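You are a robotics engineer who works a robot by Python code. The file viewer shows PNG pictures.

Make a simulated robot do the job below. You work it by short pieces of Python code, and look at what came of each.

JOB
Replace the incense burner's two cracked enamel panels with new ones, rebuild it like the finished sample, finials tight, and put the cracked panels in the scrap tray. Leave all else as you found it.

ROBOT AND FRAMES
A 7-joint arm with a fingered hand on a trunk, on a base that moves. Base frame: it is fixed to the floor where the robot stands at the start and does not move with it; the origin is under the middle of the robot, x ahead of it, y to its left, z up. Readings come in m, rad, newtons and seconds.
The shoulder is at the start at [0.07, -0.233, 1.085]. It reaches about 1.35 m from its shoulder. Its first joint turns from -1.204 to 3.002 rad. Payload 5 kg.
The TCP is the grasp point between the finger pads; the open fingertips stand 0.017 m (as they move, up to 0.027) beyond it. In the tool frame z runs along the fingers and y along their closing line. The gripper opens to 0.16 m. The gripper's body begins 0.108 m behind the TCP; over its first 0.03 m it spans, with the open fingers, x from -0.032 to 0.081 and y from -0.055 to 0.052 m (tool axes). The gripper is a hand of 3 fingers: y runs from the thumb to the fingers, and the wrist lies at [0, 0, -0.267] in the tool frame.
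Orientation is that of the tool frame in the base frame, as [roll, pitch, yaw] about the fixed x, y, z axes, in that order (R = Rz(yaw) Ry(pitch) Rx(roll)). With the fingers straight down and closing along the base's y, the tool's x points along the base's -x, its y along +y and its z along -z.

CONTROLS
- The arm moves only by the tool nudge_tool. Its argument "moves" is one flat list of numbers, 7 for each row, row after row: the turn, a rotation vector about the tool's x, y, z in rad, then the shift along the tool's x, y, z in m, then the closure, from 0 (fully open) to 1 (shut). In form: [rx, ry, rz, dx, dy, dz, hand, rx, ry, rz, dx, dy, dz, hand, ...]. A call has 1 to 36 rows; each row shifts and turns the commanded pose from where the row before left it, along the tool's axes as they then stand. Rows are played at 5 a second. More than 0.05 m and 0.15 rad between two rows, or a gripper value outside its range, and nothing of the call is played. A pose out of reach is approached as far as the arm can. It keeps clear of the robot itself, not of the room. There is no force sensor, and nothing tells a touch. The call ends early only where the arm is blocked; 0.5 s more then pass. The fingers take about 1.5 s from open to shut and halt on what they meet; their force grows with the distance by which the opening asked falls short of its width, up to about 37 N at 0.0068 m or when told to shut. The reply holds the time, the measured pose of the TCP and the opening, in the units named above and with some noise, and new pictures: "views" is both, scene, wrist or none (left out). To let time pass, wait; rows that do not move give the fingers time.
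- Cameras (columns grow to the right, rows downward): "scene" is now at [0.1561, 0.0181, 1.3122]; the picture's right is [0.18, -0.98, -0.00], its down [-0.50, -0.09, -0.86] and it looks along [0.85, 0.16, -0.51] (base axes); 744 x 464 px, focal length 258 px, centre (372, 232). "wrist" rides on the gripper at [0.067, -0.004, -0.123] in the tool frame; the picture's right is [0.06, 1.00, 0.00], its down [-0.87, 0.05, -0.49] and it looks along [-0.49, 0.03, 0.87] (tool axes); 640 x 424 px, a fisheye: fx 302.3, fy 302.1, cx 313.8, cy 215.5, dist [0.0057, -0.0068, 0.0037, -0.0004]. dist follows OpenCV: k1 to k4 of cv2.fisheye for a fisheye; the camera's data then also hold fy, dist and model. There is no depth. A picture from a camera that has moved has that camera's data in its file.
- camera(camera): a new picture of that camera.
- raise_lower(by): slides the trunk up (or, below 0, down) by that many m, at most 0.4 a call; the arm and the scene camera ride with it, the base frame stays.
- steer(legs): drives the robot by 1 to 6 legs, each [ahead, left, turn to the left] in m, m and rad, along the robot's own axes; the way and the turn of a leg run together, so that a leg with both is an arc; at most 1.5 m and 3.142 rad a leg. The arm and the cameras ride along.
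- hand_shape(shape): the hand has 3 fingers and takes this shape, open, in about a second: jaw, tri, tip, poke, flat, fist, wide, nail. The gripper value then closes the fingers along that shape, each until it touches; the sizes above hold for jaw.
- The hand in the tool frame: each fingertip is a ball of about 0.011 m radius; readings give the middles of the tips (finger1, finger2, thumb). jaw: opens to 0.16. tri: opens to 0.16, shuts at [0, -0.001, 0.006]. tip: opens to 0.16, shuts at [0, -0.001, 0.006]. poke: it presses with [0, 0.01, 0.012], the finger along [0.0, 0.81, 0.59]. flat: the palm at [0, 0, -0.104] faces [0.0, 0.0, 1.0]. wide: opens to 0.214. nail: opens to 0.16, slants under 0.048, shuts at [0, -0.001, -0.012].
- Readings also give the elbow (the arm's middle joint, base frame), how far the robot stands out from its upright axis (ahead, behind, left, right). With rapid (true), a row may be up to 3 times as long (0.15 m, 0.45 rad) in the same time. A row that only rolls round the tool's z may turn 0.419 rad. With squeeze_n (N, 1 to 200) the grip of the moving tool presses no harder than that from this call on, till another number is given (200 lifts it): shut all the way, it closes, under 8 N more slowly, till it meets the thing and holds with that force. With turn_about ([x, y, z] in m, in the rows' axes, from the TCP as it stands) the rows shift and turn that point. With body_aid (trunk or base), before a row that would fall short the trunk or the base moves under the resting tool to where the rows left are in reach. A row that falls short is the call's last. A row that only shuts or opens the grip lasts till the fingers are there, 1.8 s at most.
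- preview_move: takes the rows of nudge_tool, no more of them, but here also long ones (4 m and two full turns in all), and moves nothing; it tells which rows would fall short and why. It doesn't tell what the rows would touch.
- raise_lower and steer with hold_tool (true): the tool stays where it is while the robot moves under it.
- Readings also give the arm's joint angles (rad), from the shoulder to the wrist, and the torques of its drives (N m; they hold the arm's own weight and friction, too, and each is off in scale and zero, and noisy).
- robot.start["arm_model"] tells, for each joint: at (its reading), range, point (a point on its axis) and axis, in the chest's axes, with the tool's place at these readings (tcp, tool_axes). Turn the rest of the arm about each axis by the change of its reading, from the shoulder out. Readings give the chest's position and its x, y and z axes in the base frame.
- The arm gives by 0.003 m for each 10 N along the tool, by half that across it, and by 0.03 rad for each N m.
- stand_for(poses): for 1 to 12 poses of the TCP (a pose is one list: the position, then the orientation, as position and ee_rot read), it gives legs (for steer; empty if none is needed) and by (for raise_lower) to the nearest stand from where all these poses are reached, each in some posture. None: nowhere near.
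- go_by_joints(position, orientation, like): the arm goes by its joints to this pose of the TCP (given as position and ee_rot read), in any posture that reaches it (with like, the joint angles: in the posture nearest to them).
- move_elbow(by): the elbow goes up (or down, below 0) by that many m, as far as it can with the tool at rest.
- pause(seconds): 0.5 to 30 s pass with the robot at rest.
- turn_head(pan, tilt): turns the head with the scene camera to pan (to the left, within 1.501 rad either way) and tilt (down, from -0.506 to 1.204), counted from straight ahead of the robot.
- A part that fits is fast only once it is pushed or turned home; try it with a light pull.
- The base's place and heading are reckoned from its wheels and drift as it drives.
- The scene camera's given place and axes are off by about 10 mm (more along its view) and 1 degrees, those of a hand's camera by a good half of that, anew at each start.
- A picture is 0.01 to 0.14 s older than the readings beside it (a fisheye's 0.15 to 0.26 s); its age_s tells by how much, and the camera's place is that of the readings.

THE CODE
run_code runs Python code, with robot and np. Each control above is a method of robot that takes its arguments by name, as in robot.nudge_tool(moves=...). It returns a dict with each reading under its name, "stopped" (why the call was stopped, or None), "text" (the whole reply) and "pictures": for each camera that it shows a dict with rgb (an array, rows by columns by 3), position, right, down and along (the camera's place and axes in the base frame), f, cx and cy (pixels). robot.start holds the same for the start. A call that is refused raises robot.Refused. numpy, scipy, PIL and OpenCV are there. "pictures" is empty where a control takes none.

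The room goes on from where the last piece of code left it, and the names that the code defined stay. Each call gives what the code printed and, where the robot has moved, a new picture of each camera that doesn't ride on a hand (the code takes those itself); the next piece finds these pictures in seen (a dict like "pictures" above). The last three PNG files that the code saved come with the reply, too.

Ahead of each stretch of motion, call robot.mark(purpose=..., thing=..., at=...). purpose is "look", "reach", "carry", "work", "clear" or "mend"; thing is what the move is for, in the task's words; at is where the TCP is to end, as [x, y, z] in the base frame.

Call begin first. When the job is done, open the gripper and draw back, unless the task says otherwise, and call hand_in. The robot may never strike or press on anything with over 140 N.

Request:
begin()

```text
The code runs in /workdir/runs/start0.
t: 0.0
position: [0.3902, 0.2795, 1.0923]
ee_rot: [-3.141, -0.001, -3.141]
gripper_width: 0.16
shape: jaw
fingertips: [[0.0149, 0.0903, 0.0072], [-0.0147, 0.0899, 0.0064], [0.0003, -0.0918, 0.0047]]
joint angles: [2.262, -0.093, -1.347, 1.88, -1.461, 0.691, 2.093]
joint torques: [36.28, 18.19, 18.46, -15.85, -0.26, 0.36, -0.1]
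elbow: [0.492, -0.1444, 1.4466]
trunk travel left (down, up): [-0.475, 0.465]
robot x, y, heading: [0.0018, -0.0018, 0.002]
stands out: [0.599, 0.28, 0.382, 0.309]
chest position: [0.0033, -0.0006, 1.0854]
chest axes: [[1.0, 0.0, -0.0034], [0.0, 1.0, 0.0006], [0.0034, -0.0006, 1.0]]
head pan, tilt: [0.183, 0.532]
at 0 s; pictures: scene
```

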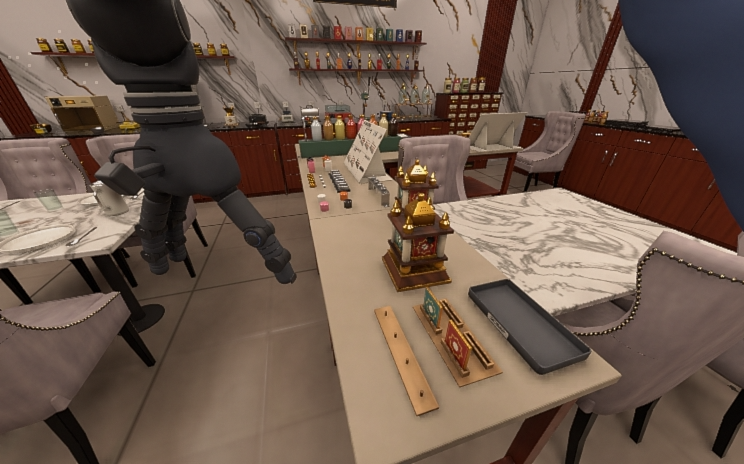

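```python
import cv2, json
from PIL import Image
print(robot.start.keys())
print(robot.start['arm_model'])
p=robot.start['pictures']['scene']
print({k:v for k,v in p.items() if k!='rgb'})
def save(name,img,box=None,s=1):
    im=Image.fromarray(img)
    if box: im=im.crop(box)
    if s!=1: im=im.resize((int(im.width*s),int(im.height*s)),Image.LANCZOS)
    im.save(name)
save('a.png',p['rgb'],(280,100,640,440),3.5)
r=robot.camera(camera='wrist')
w=r['pictures']['wrist']
print({k:v for k,v in w.items() if k!='rgb'})
save('w.png',w['rgb'],None,2)
print(r['text'])
```

```text
dict_keys(['stopped', 'text', 't', 'position', 'ee_rot', 'gripper_width', 'shape', 'fingertips', 'joint angles', 'joint torques', 'elbow', 'trunk travel left (down, up)', 'robot x, y, heading', 'stands out', 'chest position', 'chest axes', 'head pan, tilt', 'pictures', 'arm_model'])
{'at': [2.2616, -0.09303, -1.34827, 1.88024, -1.46032, 0.6908, 2.09248], 'range': [[-1.15192, 2.96706], [-0.40143, 2.56563], [-2.56563, 2.56563], [0.03491, 2.51327], [-1.46608, 1.46608], [-2.00713, 2.00713], [-3.00197, 3.00197]], 'point': [[0.0663, -0.1447, 0.0008], [0.0663, -0.2326, 0.0009], [0.1952, -0.2169, 0.1082], [0.488, -0.1436, 0.3628], [0.3291, 0.2512, 0.3496], [0.3815, 0.2811, 0.2773], [0.3818, 0.281, 0.2223]], 'axis': [[0.0, -1.0, 0.0006], [0.6399, -0.0004, -0.7685], [0.7652, 0.0932, 0.637], [-0.6083, -0.2193, 0.7628], [0.6647, 0.3845, 0.6406], [-0.4983, 0.867, -0.0034], [0.0057, -0.0007, -1.0]], 'slides': [False, False, False, False, False, False, False], 'tcp': [0.383, 0.2809, 0.0105], 'tool_axes': [[-1.0, 0.0001, -0.0057], [0.0001, 1.0, -0.0007], [0.0057, -0.0007, -1.0]]}
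{'position': array([0.1561, 0.0181, 1.3122]), 'right': array([ 0.1828, -0.9831, -0.0012]), 'down': array([-0.5021, -0.0923, -0.8599]), 'along': array([ 0.8453,  0.1578, -0.5105]), 'f': 258.5, 'cx': 372.0, 'cy': 232.0, 'age_s': 0.027}
{'position': array([0.3235, 0.2754, 1.2161]), 'right': array([-0.0626,  0.9981,  0.001 ]), 'down': array([0.8689, 0.0541, 0.4921]), 'along': array([ 0.491 ,  0.0316, -0.8706]), 'f': 302.3, 'cx': 313.8, 'cy': 215.5, 'fy': 302.1, 'dist': array([ 0.0057, -0.0068,  0.0037, -0.0004]), 'model': 'fisheye', 'age_s': 0.187}
taken
at 0 s; pictures: a.png, w.png
```

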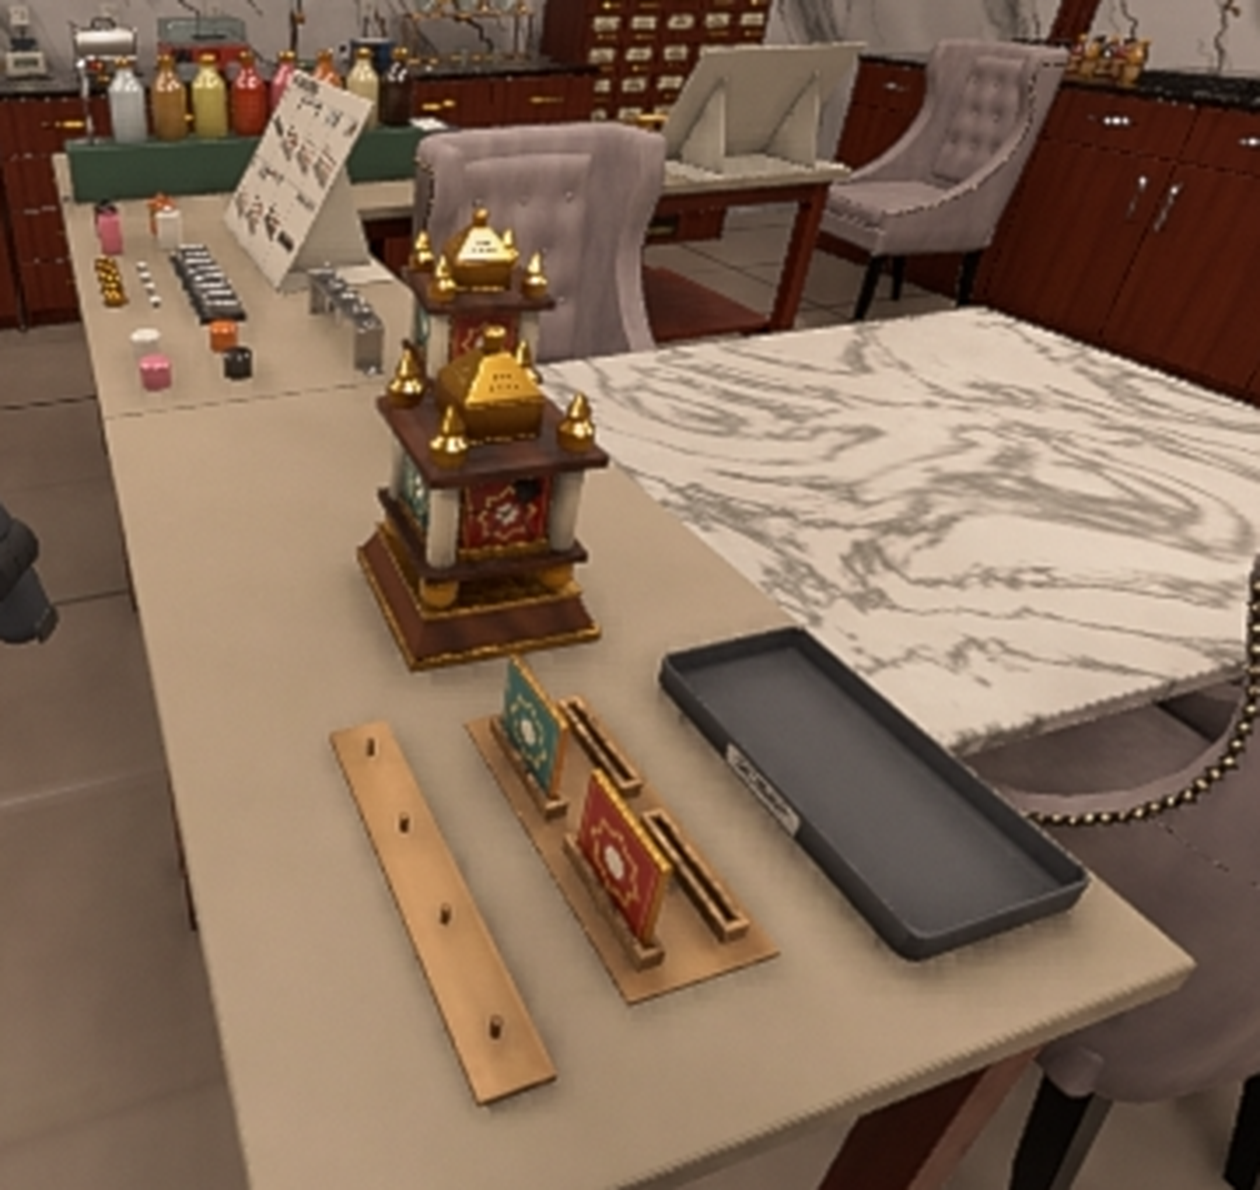

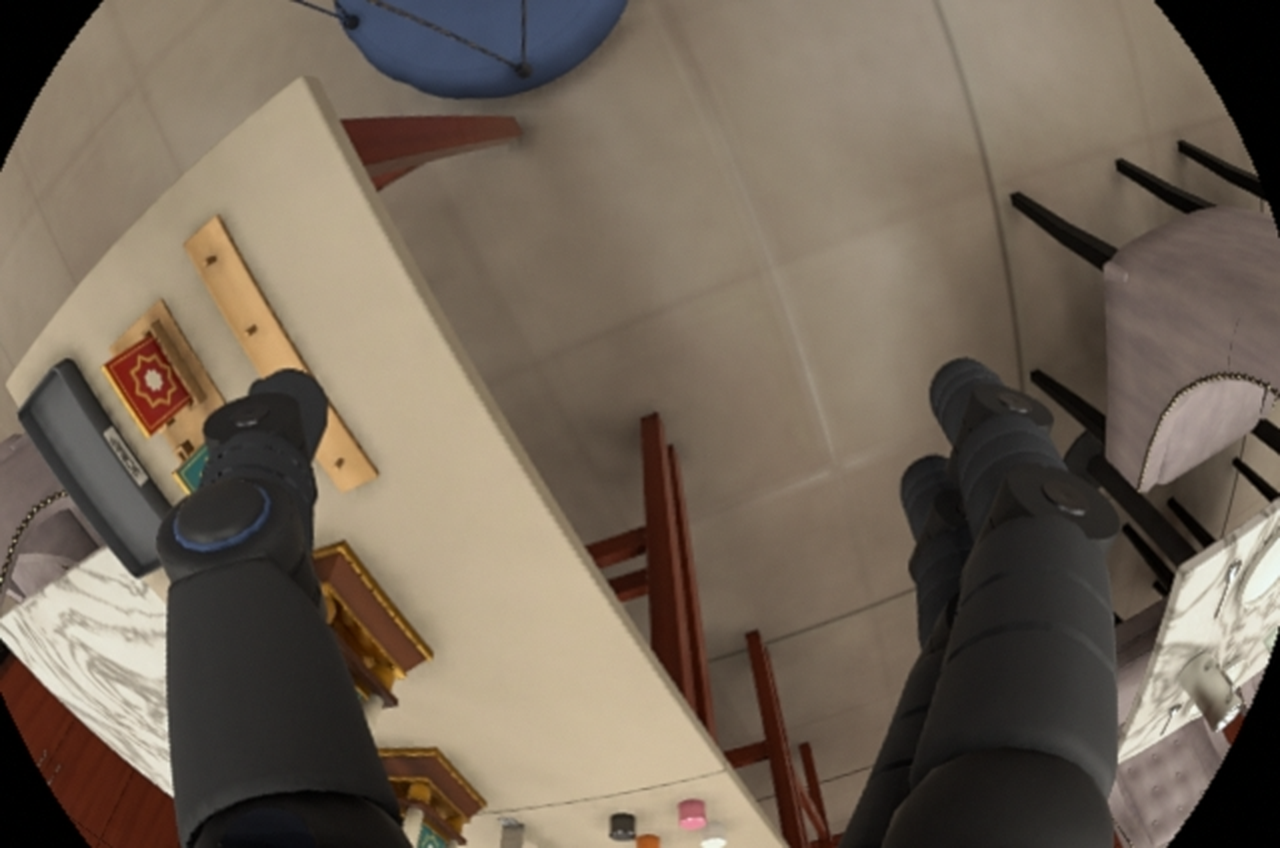

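```python
from scipy.spatial.transform import Rotation as Rot
np.set_printoptions(precision=4,suppress=True,linewidth=150)
def ray(c,u,v):
    if c.get('model')=='fisheye':
        x=(u-c['cx'])/c['f']; y=(v-c['cy'])/c['fy']
        td=np.hypot(x,y); th=td; k=c['dist']
        for _ in range(10):
            th=td/(1+k[0]*th**2+k[1]*th**4+k[2]*th**6+k[3]*th**8)
        s=np.sin(th)/max(td,1e-9)
        d=np.array([x*s,y*s,np.cos(th)])
    else:
        d=np.array([(u-c['cx'])/c['f'],(v-c['cy'])/c['f'],1.]); d/=np.linalg.norm(d)
    return np.array(c['position']), d[0]*np.array(c['right'])+d[1]*np.array(c['down'])+d[2]*np.array(c['along'])
def proj(c,P):
    P=np.atleast_2d(np.array(P,float))-c['position']
    x=P@c['right'];y=P@c['down'];z=P@c['along']
    if c.get('model')=='fisheye':
        r=np.hypot(x,y);th=np.arctan2(r,z);k=c['dist']
        td=th*(1+k[0]*th**2+k[1]*th**4+k[2]*th**6+k[3]*th**8)
        s=td/np.maximum(r,1e-9)
        return np.stack([c['cx']+c['f']*x*s,c['cy']+c['fy']*y*s],1)
    return np.stack([c['cx']+c['f']*x/z,c['cy']+c['f']*y/z],1)
def onz(c,u,v,z):
    o,d=ray(c,u,v); return o+d*(z-o[2])/d[2]
def tri(rs):
    A=np.zeros((3,3));b=np.zeros(3)
    for o,d in rs:
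        M=np.eye(3)-np.outer(d,d);A+=M;b+=M@o
    P=np.linalg.solve(A,b)
    return P,[round(float(np.linalg.norm(np.cross(P-o,d))),4) for o,d in rs]
S0=p;W0=w
sa=lambda x,y:(280+x/3.5-.5,100+y/3.5-.5)
wa=lambda x,y:(x/2-.5,y/2-.5)
for n,a,b in [('board near-left',(479,1102),(218,215)),('board near-right',(555,1078),(185,246)),('board far-left',(331,736),(378,477)),('peg1',(496,1027),(212,260)),('peg2',(446,913),(252,330)),('peg4',(371,746),(340,463)),('burner nl',(414,668),(345,542)),('burner fl',(358,551),(432,657)),('table nr',(1195,965),(8,384)),('rack nl',(630,1003),(162,299)),('red top near',(668,872),(105,366)),('red top far',(600,771),(149,435))]:
    print(n,*tri([ray(S0,*sa(*a)),ray(W0,*wa(*b))]))
```

```text
board near-left [ 0.3762 -0.014   0.8408] [0.0003, 0.0003]
board near-right [ 0.3953 -0.0501  0.8403] [0.0016, 0.0016]
board far-left [0.5881 0.0931 0.8377] [0.0022, 0.0022]
peg1 [ 0.4082 -0.0206  0.8468] [0.0003, 0.0003]
peg2 [0.4631 0.0077 0.8477] [0.0004, 0.0004]
peg4 [0.5741 0.0644 0.8461] [0.0002, 0.0002]
burner nl [0.6662 0.0443 0.8341] [0.0009, 0.0009]
burner fl [0.806  0.1078 0.837 ] [0.0038, 0.0038]
table nr [ 0.5225 -0.3954  0.8277] [0.0018, 0.0018]
rack nl [ 0.4383 -0.0889  0.8376] [0.0004, 0.0004]
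red top near [ 0.4643 -0.0975  0.9101] [0.0003, 0.0003]
red top far [ 0.5206 -0.0687  0.9111] [0.0004, 0.0004]
at 0 s; pictures: none, as the robot has not moved
```

```python
def avgpic(cam,n=6):
    ps=[robot.camera(camera=cam)['pictures'][cam] for _ in range(n)]
    c=dict(ps[-1]); c['rgb']=np.mean([q['rgb'].astype(float) for q in ps],0).round().astype(np.uint8)
    for k in ['position','right','down','along']:
        c[k]=np.mean([q[k] for q in ps],0)
    return c
S0=avgpic('scene',10)
save('a.png',S0['rgb'],(370,150,470,300),8)
for n,(u,v) in dict(nl=(398,291),nr=(451,281),fl=(382,257)).items(): print(n,onz(S0,u,v,0.835))
def atxy(c,u,v,xy):
    o,d=ray(c,u,v); t=((np.array(xy)-o[:2])@d[:2])/(d[:2]@d[:2]); return o+t*d
print(atxy(S0,421,193.5,(0.771,0.008)))
for n,(u,v) in dict(t1=(352,463),t2=(310,218),t3=(621,375),t4=(400,463),t5=(470,232)).items(): print(n,onz(S0,u,v,0.835))
for n,(u,v) in dict(a=(469,289),b=(508,279),c=(591,351),d=(540,368)).items(): print(n,onz(S0,u,v,0.857))
```

```text
nl [0.6618 0.0437 0.835 ]
nr [ 0.7269 -0.0953  0.835 ]
fl [0.8022 0.1072 0.835 ]
[0.771  0.0086 1.0657]
t1 [0.2988 0.0746 0.835 ]
t2 [1.009  0.4283 0.835 ]
t3 [ 0.5155 -0.388   0.835 ]
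t4 [0.3115 0.0065 0.835 ]
t5 [ 1.0103 -0.1826  0.835 ]
a [ 0.678  -0.1323  0.857 ]
b [ 0.7359 -0.2385  0.857 ]
c [ 0.5419 -0.3419  0.857 ]
d [ 0.4867 -0.2321  0.857 ]
at 0 s; pictures: a.png
```

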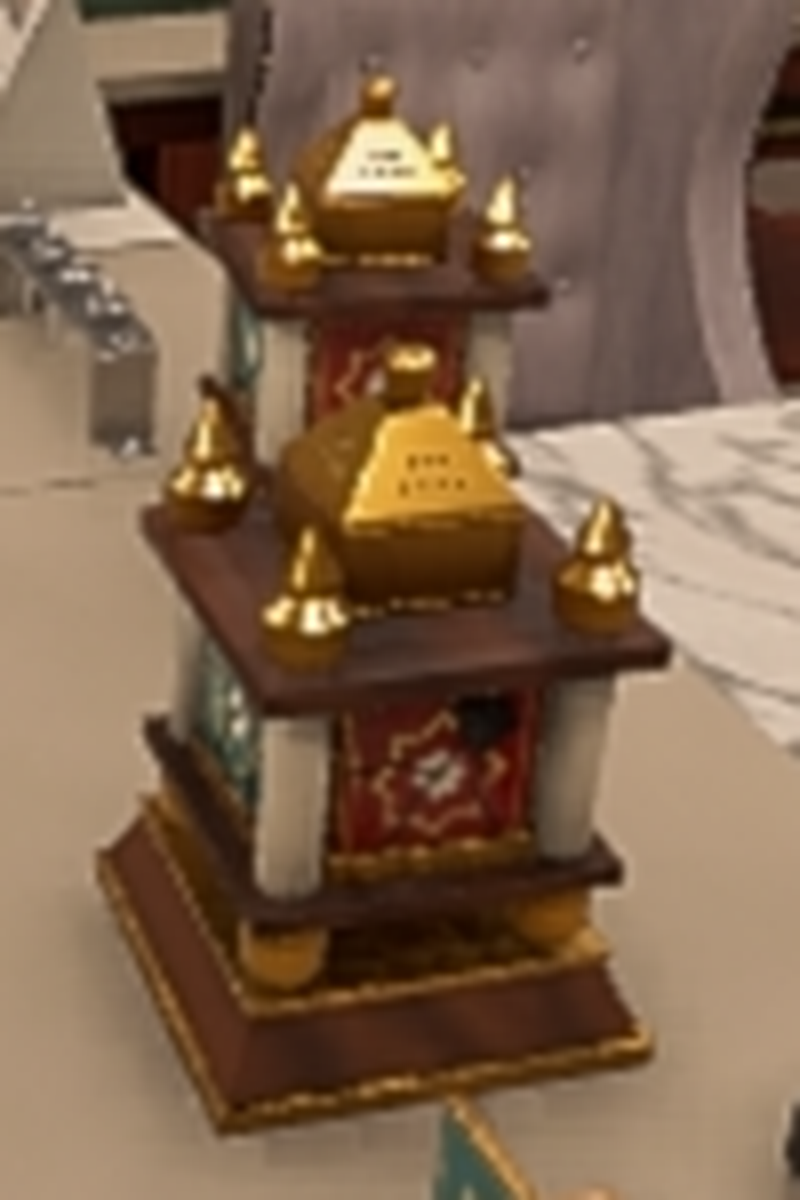

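```python
from scipy.spatial.transform import Slerp
D=np.deg2rad
def Rd(psi,tilt=0,lean=0):
    # psi: heading of the hand camera's view (deg); tilt>0: fingers point forward along the heading
    return Rot.from_euler('z',D(psi))*Rot.from_euler('y',-D(tilt))*Rot.from_euler('x',D(lean))*Rot.from_matrix(np.diag([-1.,1,-1]))
st=dict(p=np.array(robot.start['position']),R=Rot.from_euler('xyz',robot.start['ee_rot']),g=0.0)
last=robot.start
def mkrows(wps,p=None,R=None,g=None):
    # wps: (pos,R,grip,step m,step rad)
    p=st['p'].copy() if p is None else np.array(p,float); R=st['R'] if R is None else R; g=st['g'] if g is None else g
    rows=[]
    for wp in wps:
        P,Q,G=wp[:3]; ds=wp[3] if len(wp)>3 else 0.04; da=wp[4] if len(wp)>4 else 0.13
        P=p.copy() if P is None else np.array(P,float); Q=R if Q is None else Q; G=g if G is None else G
        rv=(R.inv()*Q).as_rotvec()
        n=max(1,int(np.ceil(max(np.linalg.norm(P-p)/ds,np.linalg.norm(rv)/da)-1e-6)))
        p0,R0,g0=p.copy(),R,g
        for i in range(1,n+1):
            pn=p0+(P-p0)*i/n; Rn=R0*Rot.from_rotvec(rv*i/n)
            rows.append(list((R.inv()*Rn).as_rotvec())+list(R.inv().apply(pn-p))+[float(np.clip(g0+(G-g0)*i/n,0,1))])
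            p,R=pn,Rn
        g=G
    return rows,p,R,g
def flat(rows): return [float(x) for r in rows for x in r]
def meas(r=None):
    r=r or last
    return np.array(r['position']),Rot.from_euler('xyz',r['ee_rot'])
def rep(r):
    pm,Rm=meas(r)
    print('t',r['t'],'stop',r['stopped'],'pos',pm,'err mm',((pm-st['p'])*1000).round(1),'rot err',(Rm*st['R'].inv()).as_rotvec().round(3),'w',r['gripper_width'],'\n   q',r['joint angles'],'tq',r['joint torques'])
def play(rows,p,R,g,views='none',**kw):
    global last
    for i in range(0,len(rows),36):
        r=robot.nudge_tool(moves=flat(rows[i:i+36]),views=views if i+36>=len(rows) else 'none',**kw)
        last=r
        if r['stopped']:
            print('STOPPED',r['text']); st['p'],st['R']=meas(r); st['g']=g; return r
    st['p'],st['R'],st['g']=p,R,g
    rep(r); return r
def go(wps,views='none',**kw):
    return play(*mkrows(wps),views=views,**kw)
def pv(wps,**k):
    rows=mkrows(wps,**k)[0]
    r=robot.preview_move(moves=flat(rows[:36])); print(len(rows),r['text']); return r
r=pv([((0.68,0.17,1.06),Rd(-55),0)])
print(r.keys())
```

```text
8 every row is in reach
fingertips at the last pose, as now bent (base frame): [[0.744, 0.234, 1.054], [0.761, 0.21, 1.054], [0.604, 0.118, 1.056]]
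dict_keys(['stopped', 'text', 'every row is in reach', 'fingertips at the last pose, as now bent (base frame)', 'pictures'])
at 0 s; pictures: scene
```

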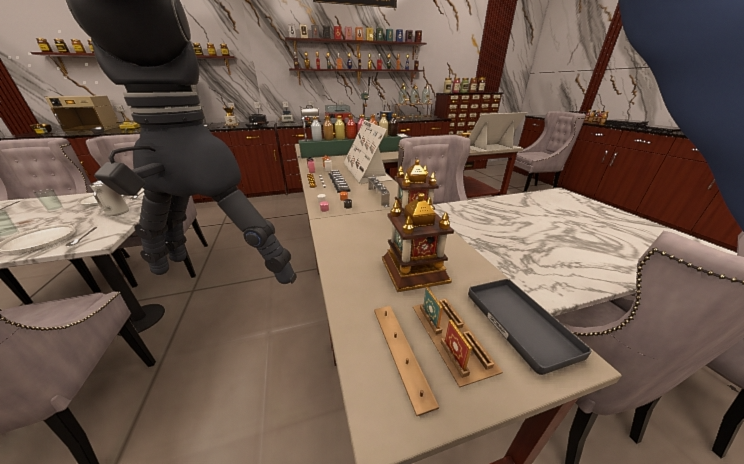

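```python
robot.mark(purpose='reach',thing="incense burner's lid",at=[0.68,0.16,1.06])
r=go([((0.68,0.16,1.06),Rd(-55),0)])
W1=avgpic('wrist',4); save('w.png',W1['rgb'],None,2)
print(r['text'])
```

```text
t 2.2 stop None pos [0.6805 0.1593 1.0594] err mm [ 0.5 -0.7 -0.6] rot err [0.003 0.003 0.   ] w 0.1601 
   q [2.361, 0.065, -1.936, 1.628, -1.216, 0.77, 2.517] tq [47.64, 13.0, 15.68, -17.31, -0.37, 0.36, -0.22]
t: 2.2
position: [0.6805, 0.1593, 1.0594]
ee_rot: [-3.141, -0.004, 2.182]
gripper_width: 0.1601
shape: jaw
fingertips: [[0.014, 0.0905, 0.0061], [-0.0156, 0.0901, 0.0065], [0.0003, -0.0918, 0.0047]]
joint angles: [2.361, 0.065, -1.936, 1.628, -1.216, 0.77, 2.517]
joint torques: [47.64, 13.0, 15.68, -17.31, -0.37, 0.36, -0.22]
elbow: [0.4744, -0.2342, 1.4748]
joints allow a turn about the tool's z of: [0.524, -5.934]
trunk travel left (down, up): [-0.475, 0.465]
robot x, y, heading: [0.0018, -0.0018, 0.002]
stands out: [0.78, 0.28, 0.28, 0.32]
chest position: [0.0048, -0.0014, 1.0838]
chest axes: [[1.0, -0.0001, -0.0042], [0.0001, 1.0, 0.0012], [0.0041, -0.0012, 1.0]]
head pan, tilt: [0.183, 0.532]
at 2 s; pictures: scene, w.png
```

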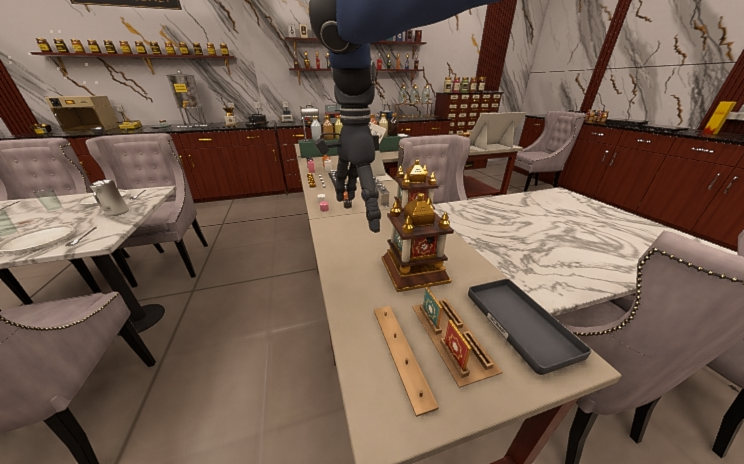

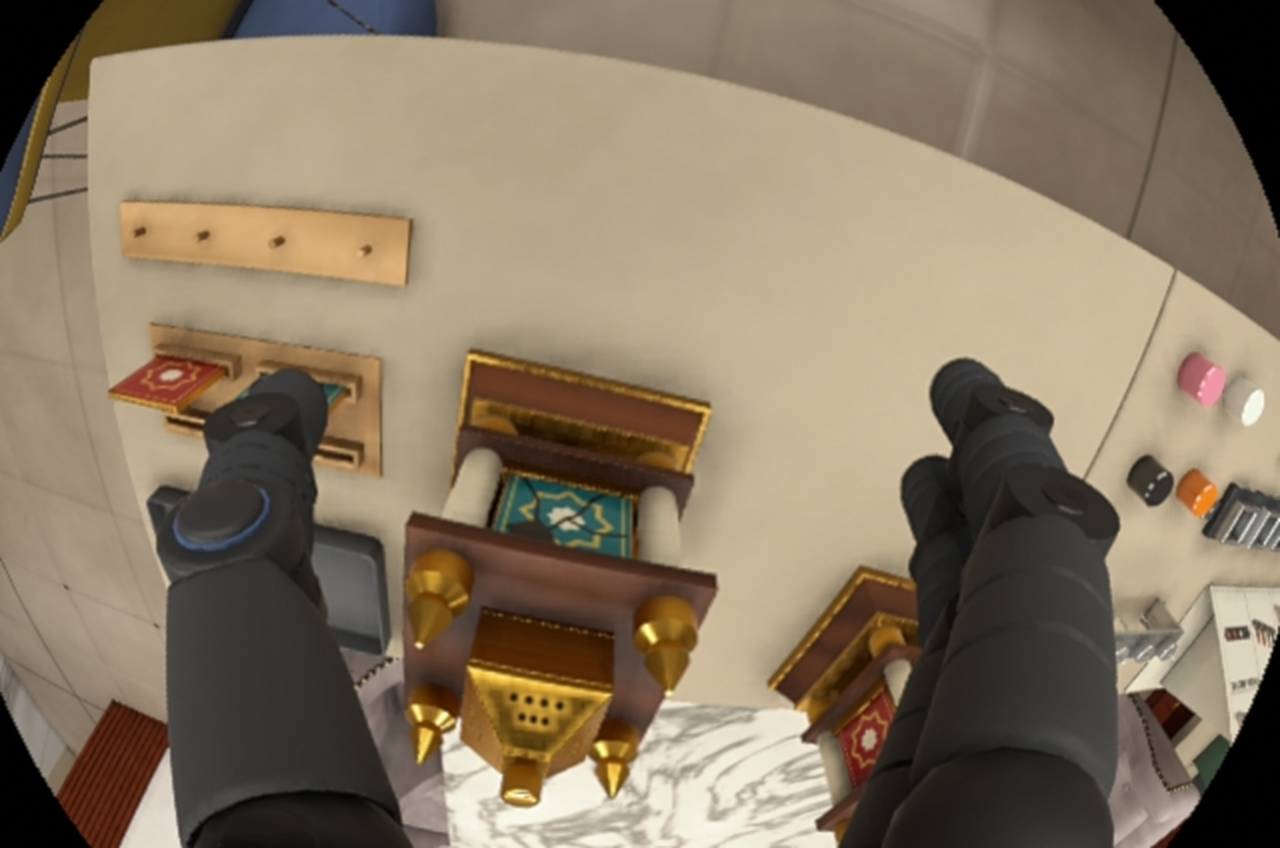

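```python
from PIL import ImageDraw
def zoom(name,c,box,s,pts=None,lines=None,grid=10):
    x0,y0,x1,y1=box
    im=Image.fromarray(cv2.resize(c['rgb'][y0:y1,x0:x1],None,fx=s,fy=s,interpolation=cv2.INTER_CUBIC))
    d=ImageDraw.Draw(im)
    T=lambda uv:((uv[0]-x0+.5)*s,(uv[1]-y0+.5)*s)
    if grid:
        for x in range((x0//grid+1)*grid,x1,grid):
            X=T((x,0))[0]; d.line([X,0,X,8],fill=(0,255,255)); d.text((X-8,9),str(x),fill=(0,255,255))
        for y in range((y0//grid+1)*grid,y1,grid):
            Y=T((0,y))[1]; d.line([0,Y,8,Y],fill=(0,255,255)); d.text((10,Y-5),str(y),fill=(0,255,255))
    if lines is not None:
        for L in lines:
            uv=proj(c,L); d.line([T(q) for q in uv],fill=(0,255,0),width=1)
    if pts is not None:
        for uv in proj(c,pts):
            X,Y=T(uv); d.ellipse([X-2,Y-2,X+2,Y+2],fill=(255,0,255))
    im.save(name)
zoom('a.png',W1,(190,160,380,415),5)
S1=avgpic('scene',8)
zoom('b.png',S1,(375,185,465,300),10)
```

```text
at 2 s; pictures: a.png, b.png
```

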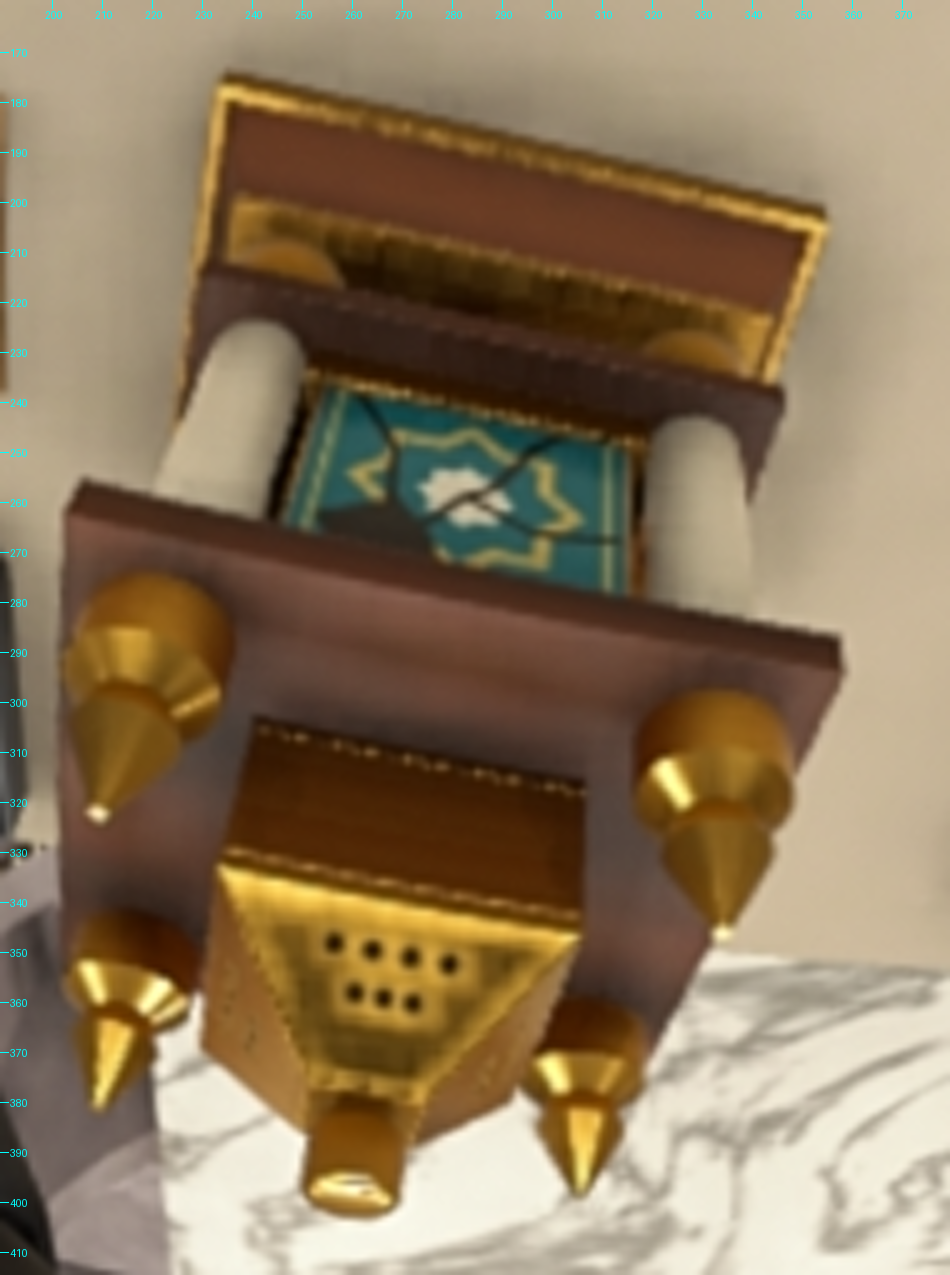

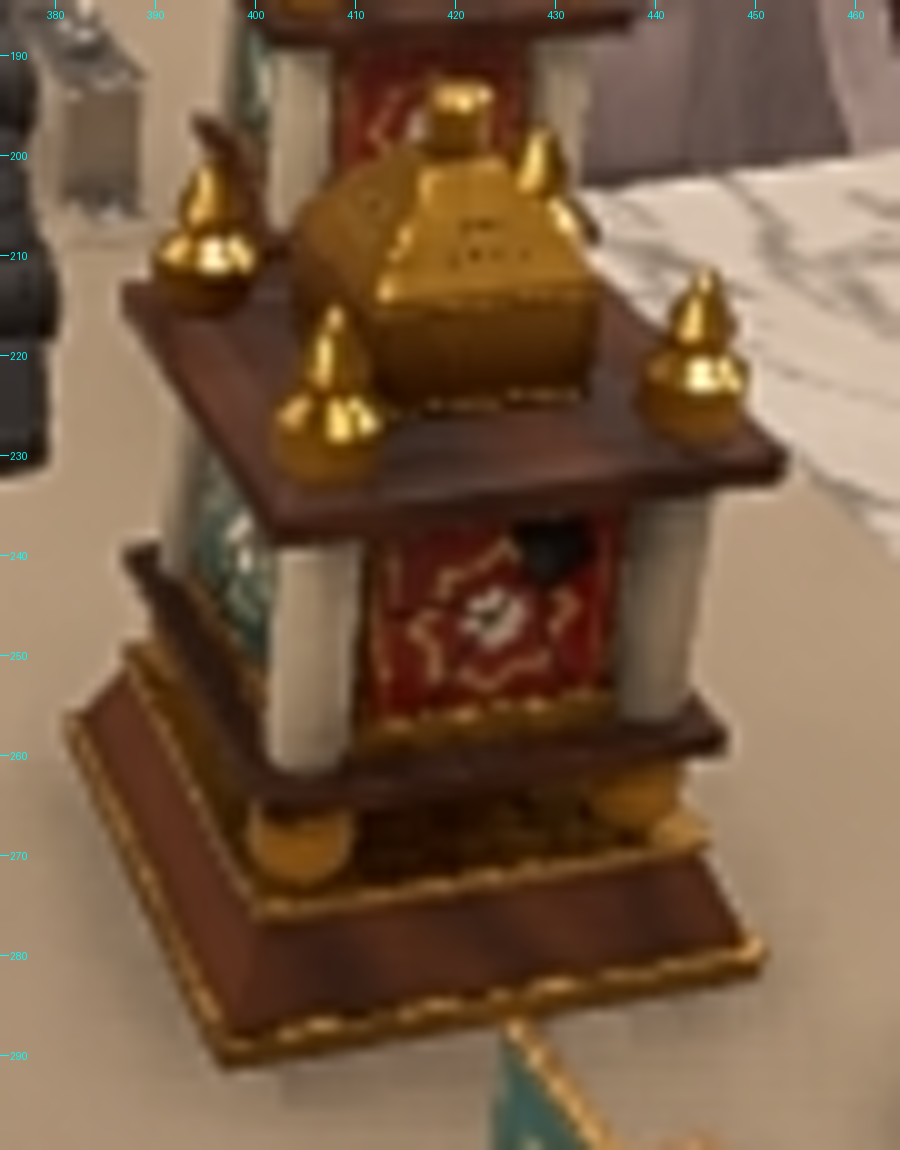

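```python
def Z(box,s): return lambda X,Y:(box[0]+X/s-.5,box[1]+Y/s-.5)
za=Z((190,160),5); zb=Z((375,185),10)
obs={}  # name -> list of (camkey,(u,v))
cams={'S0':S0,'S1':S1,'W0':W0,'W1':W1}
def add(n,k,uv): obs.setdefault(n,[]).append((k,tuple(uv)))
for n,a,b in [('tipNL',(98,813),(336,310)),('tipFL',(723,934),(208,163)),('tipNR',(99,1108),(706,268)),('tipFR',(581,1194),(541,130)),
              ('knob',(349,1191),(462,96)),('roofNL',(66,516),(277,523)),('roofFL',(846,672),(122,287)),('baseNL',(222,74),(226,1068)),('baseFL',(825,206),(66,735)),
              ('platNL',(203,268),(272,795)),('platFL',(785,400),(124,552)),('domeNL',(217,868),(378,298)),('domeFL',(583,935),(295,220))]:
    add(n,'W1',za(*a)); add(n,'S1',zb(*b))
    print(n,*tri([ray(cams[k],*uv) for k,uv in obs[n]]))
```

```text
tipNL [0.6838 0.033  1.0451] [0.0006, 0.0006]
tipFL [0.7708 0.0702 1.0421] [0.0013, 0.0013]
tipNR [ 0.7217 -0.0508  1.0455] [0.0002, 0.0003]
tipFR [ 0.8079 -0.0141  1.0428] [0.0019, 0.0019]
knob [0.7459 0.0087 1.0738] [0.0001, 0.0001]
roofNL [0.6604 0.0418 1.002 ] [0.0004, 0.0004]
roofFL [0.7811 0.0934 0.998 ] [0.0002, 0.0002]
baseNL [0.6455 0.0459 0.8475] [0.0018, 0.0018]
baseFL [0.786  0.1082 0.8416] [0.0015, 0.0015]
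platNL [0.6642 0.0408 0.9197] [0.0031, 0.0031]
platFL [0.7792 0.0907 0.9142] [0.0007, 0.0007]
domeNL [0.707  0.0242 1.0372] [0.0007, 0.0008]
domeFL [0.762  0.0464 1.0323] [0.0016, 0.0016]
at 2 s; pictures: none, as the robot has not moved
```

```python
robot.mark(purpose='reach',thing="incense burner's lid",at=[0.746,0.009,1.125])
tcp={}  # camkey -> measured tool pose
def snap(key,n=4):
    rs=[robot.camera(camera='wrist') for _ in range(n)]
    ps=[q['pictures']['wrist'] for q in rs]
    c=dict(ps[-1]); c['rgb']=np.mean([q['rgb'].astype(float) for q in ps],0).round().astype(np.uint8)
    for k in ['position','right','down','along']: c[k]=np.mean([q[k] for q in ps],0)
    c['spread']=np.std([q['position'] for q in ps],0)
    c['tips']=np.array(last['fingertips']); c['tcp']=meas(last)
    cams[key]=c; return c
W1['tips']=np.array(last['fingertips']); W1['tcp']=meas(last)
W0['tips']=np.array(robot.start['fingertips']); W0['tcp']=meas(robot.start)
r=robot.hand_shape(shape='tri'); last=r; print(r['fingertips'],r['gripper_width'])
r=go([((0.70,0.09,1.125),Rd(-25),0.35),((0.735,0.004,1.135),Rd(24),0.65)])
print(r['fingertips'])
W2=snap('W2'); print(W2['spread']); save('w.png',W2['rgb'],None,2)
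S2=avgpic('scene',6); cams['S2']=S2; zoom('b.png',S2,(350,80,490,300),5)
```

```text
[[0.014, 0.0905, 0.0061], [-0.0156, 0.0901, 0.0065], [0.0003, -0.0918, 0.0047]] 0.1601
t 6.0 stop None pos [0.7335 0.0042 1.1335] err mm [-1.5  0.2 -1.5] rot err [ 0.002  0.001 -0.001] w 0.0554 
   q [2.56, 0.178, -2.229, 1.623, -1.114, 0.941, 0.915] tq [44.97, 7.1, 12.75, -19.5, -0.46, 0.34, -0.02]
[[0.0155, 0.038, 0.0062], [-0.0152, 0.039, 0.0062], [0.0002, -0.0383, 0.0043]]
[0. 0. 0.]
at 6 s; pictures: scene, w.png, b.png
```

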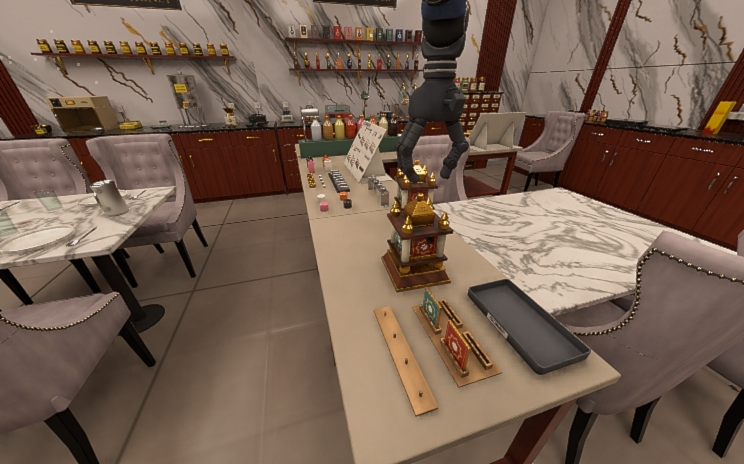

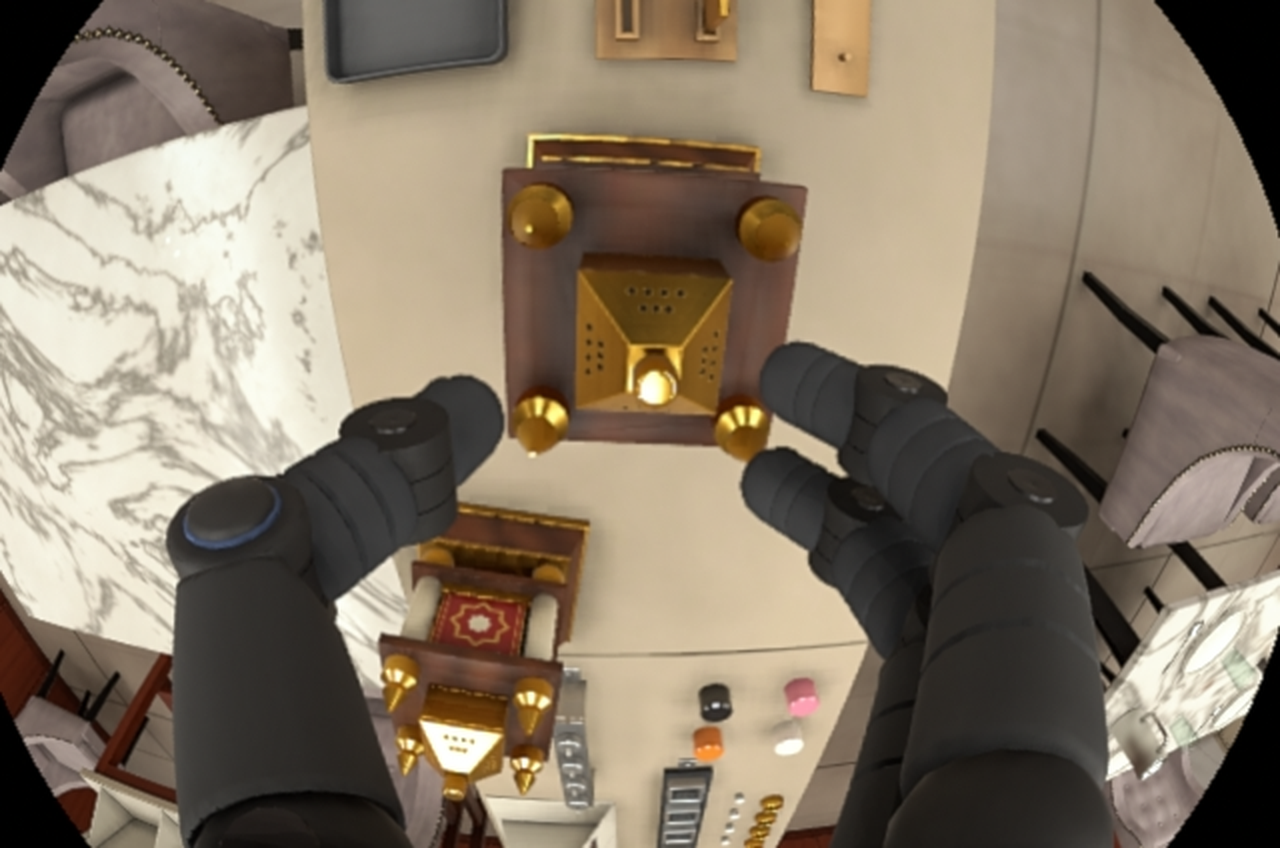

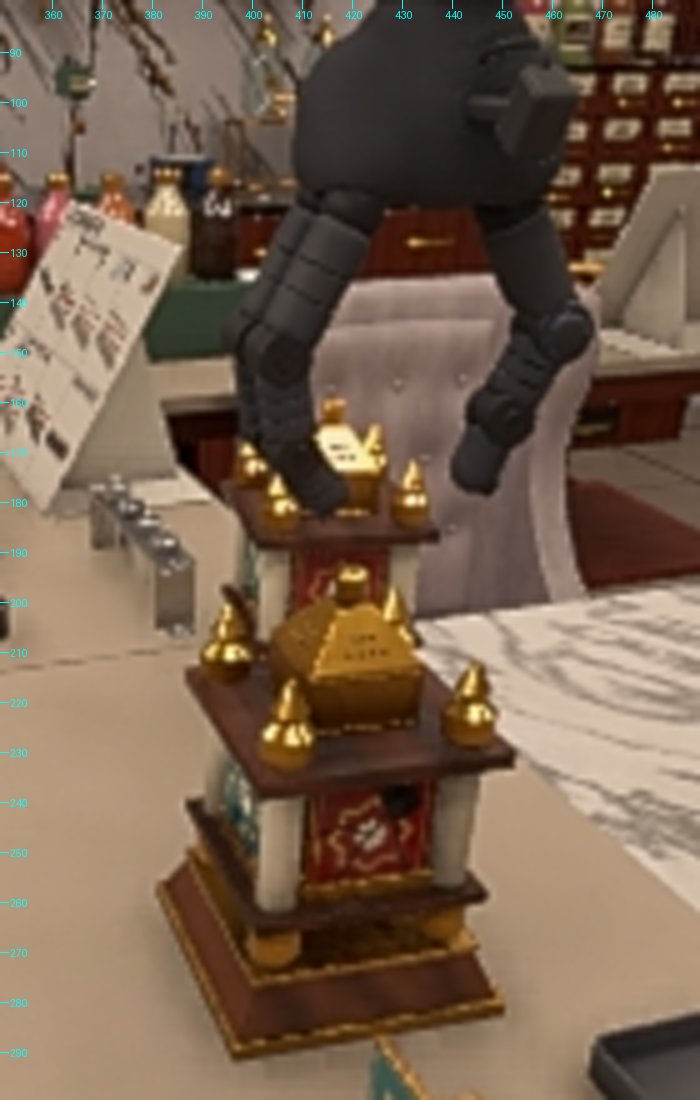

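```python
zoom('a.png',W2,(240,55,415,240),6)
zoom('b.png',W2,(150,0,450,60),4)
zoom('c.png',W1,(45,90,215,250),6)
```

```text
at 6 s; pictures: a.png, b.png, c.png
```

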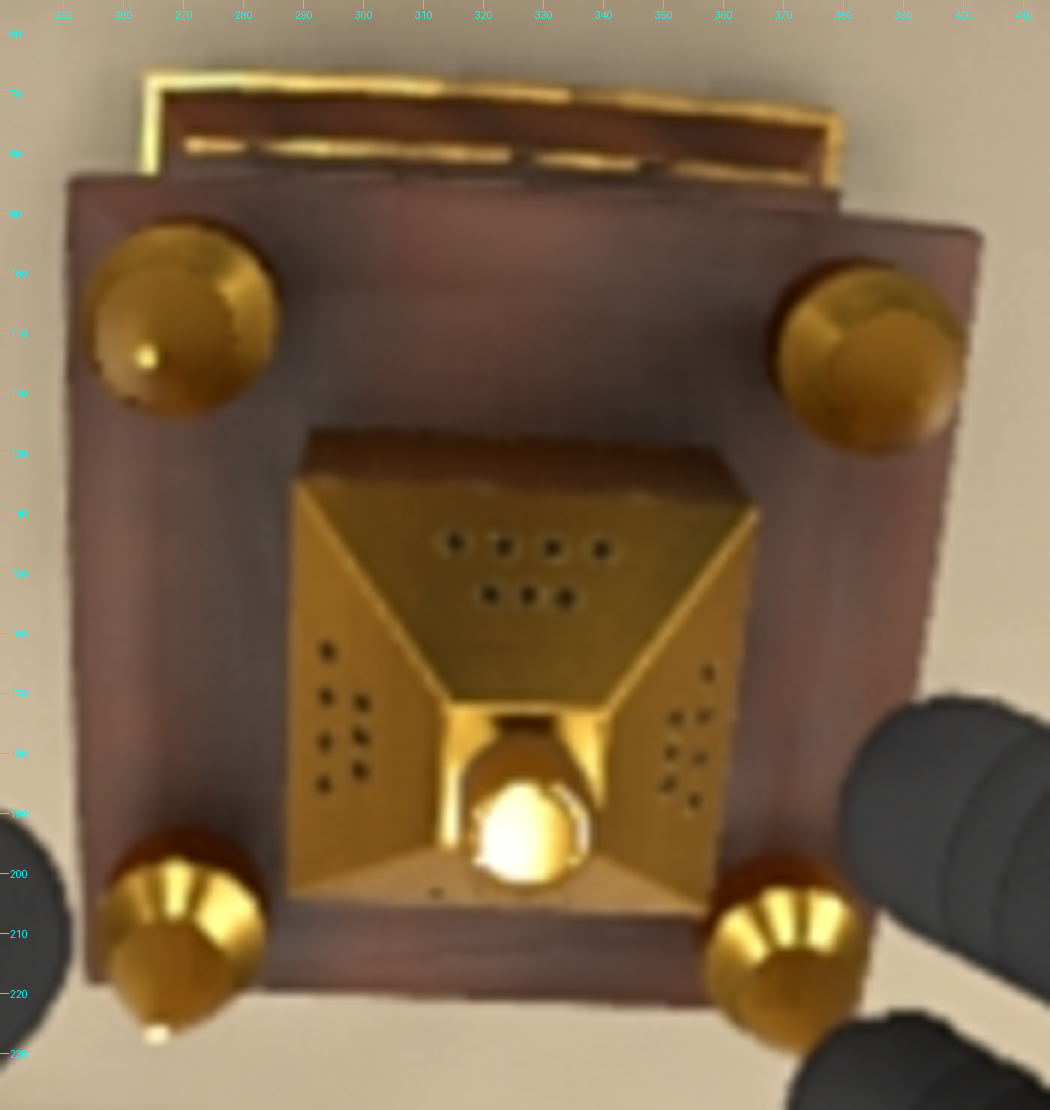

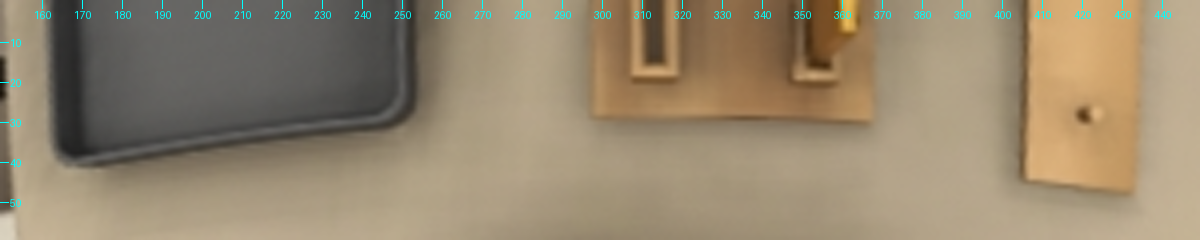

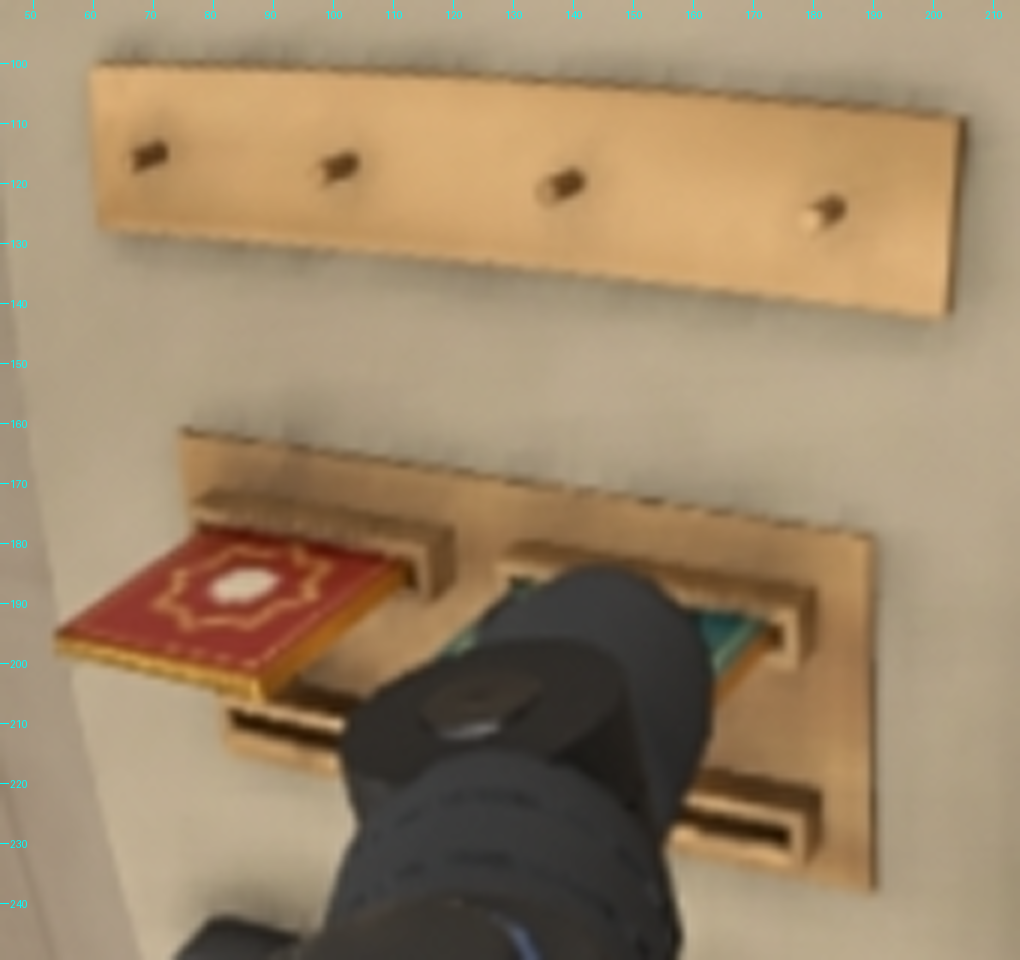

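```python
from scipy.optimize import least_squares
z2=Z((240,55),6); z2b=Z((150,0),4); z1c=Z((45,90),6)
for n,a in dict(tipNR=(147,356),tipFR=(156,1033),knob=(529,833),roofNL=(984,233),roofNR=(68,177),roofFR=(85,984),domeNL=(760,512),domeNR=(293,481),domeFR=(285,894),
     hL1=(709,673),hL2=(704,716),hL3=(699,758),hL4=(694,800),hL5=(676,718),hL6=(672,752),hL7=(668,785),baseNLt=(842,114),baseNRt=(144,71)).items(): add(n,'W2',z2(*a))
for n,a in dict(hL1=(335,943),hL2=(373,950),hL3=(411,957),hL4=(450,964),hL5=(355,993),hL6=(384,998),hL7=(413,1003),baseNLt=(217,90)).items(): add(n,'W1',za(*a))
for n,a in dict(brdFL=(1134,192),brdFR=(1024,179),rackFL=(872,122),rackFR=(592,117),peg4=(1095,113)).items(): add(n,'W2',z2b(*a))
for n,a in dict(brdFL=(962,121),brdFR=(948,316),rackFL=(873,537),rackFR=(875,891),peg4=(813,218),brdNL=(89,67),brdNR=(100,230),rackNL=(179,433),peg3=(547,193),peg2=(327,174),peg1=(137,162),redN=(54,643),redF=(263,692)).items(): add(n,'W1',z1c(*a))
W0a=avgpic  # placeholder
zoom('a.png',W0,(45,100,225,340),5)
```

```text
at 6 s; pictures: a.png
```

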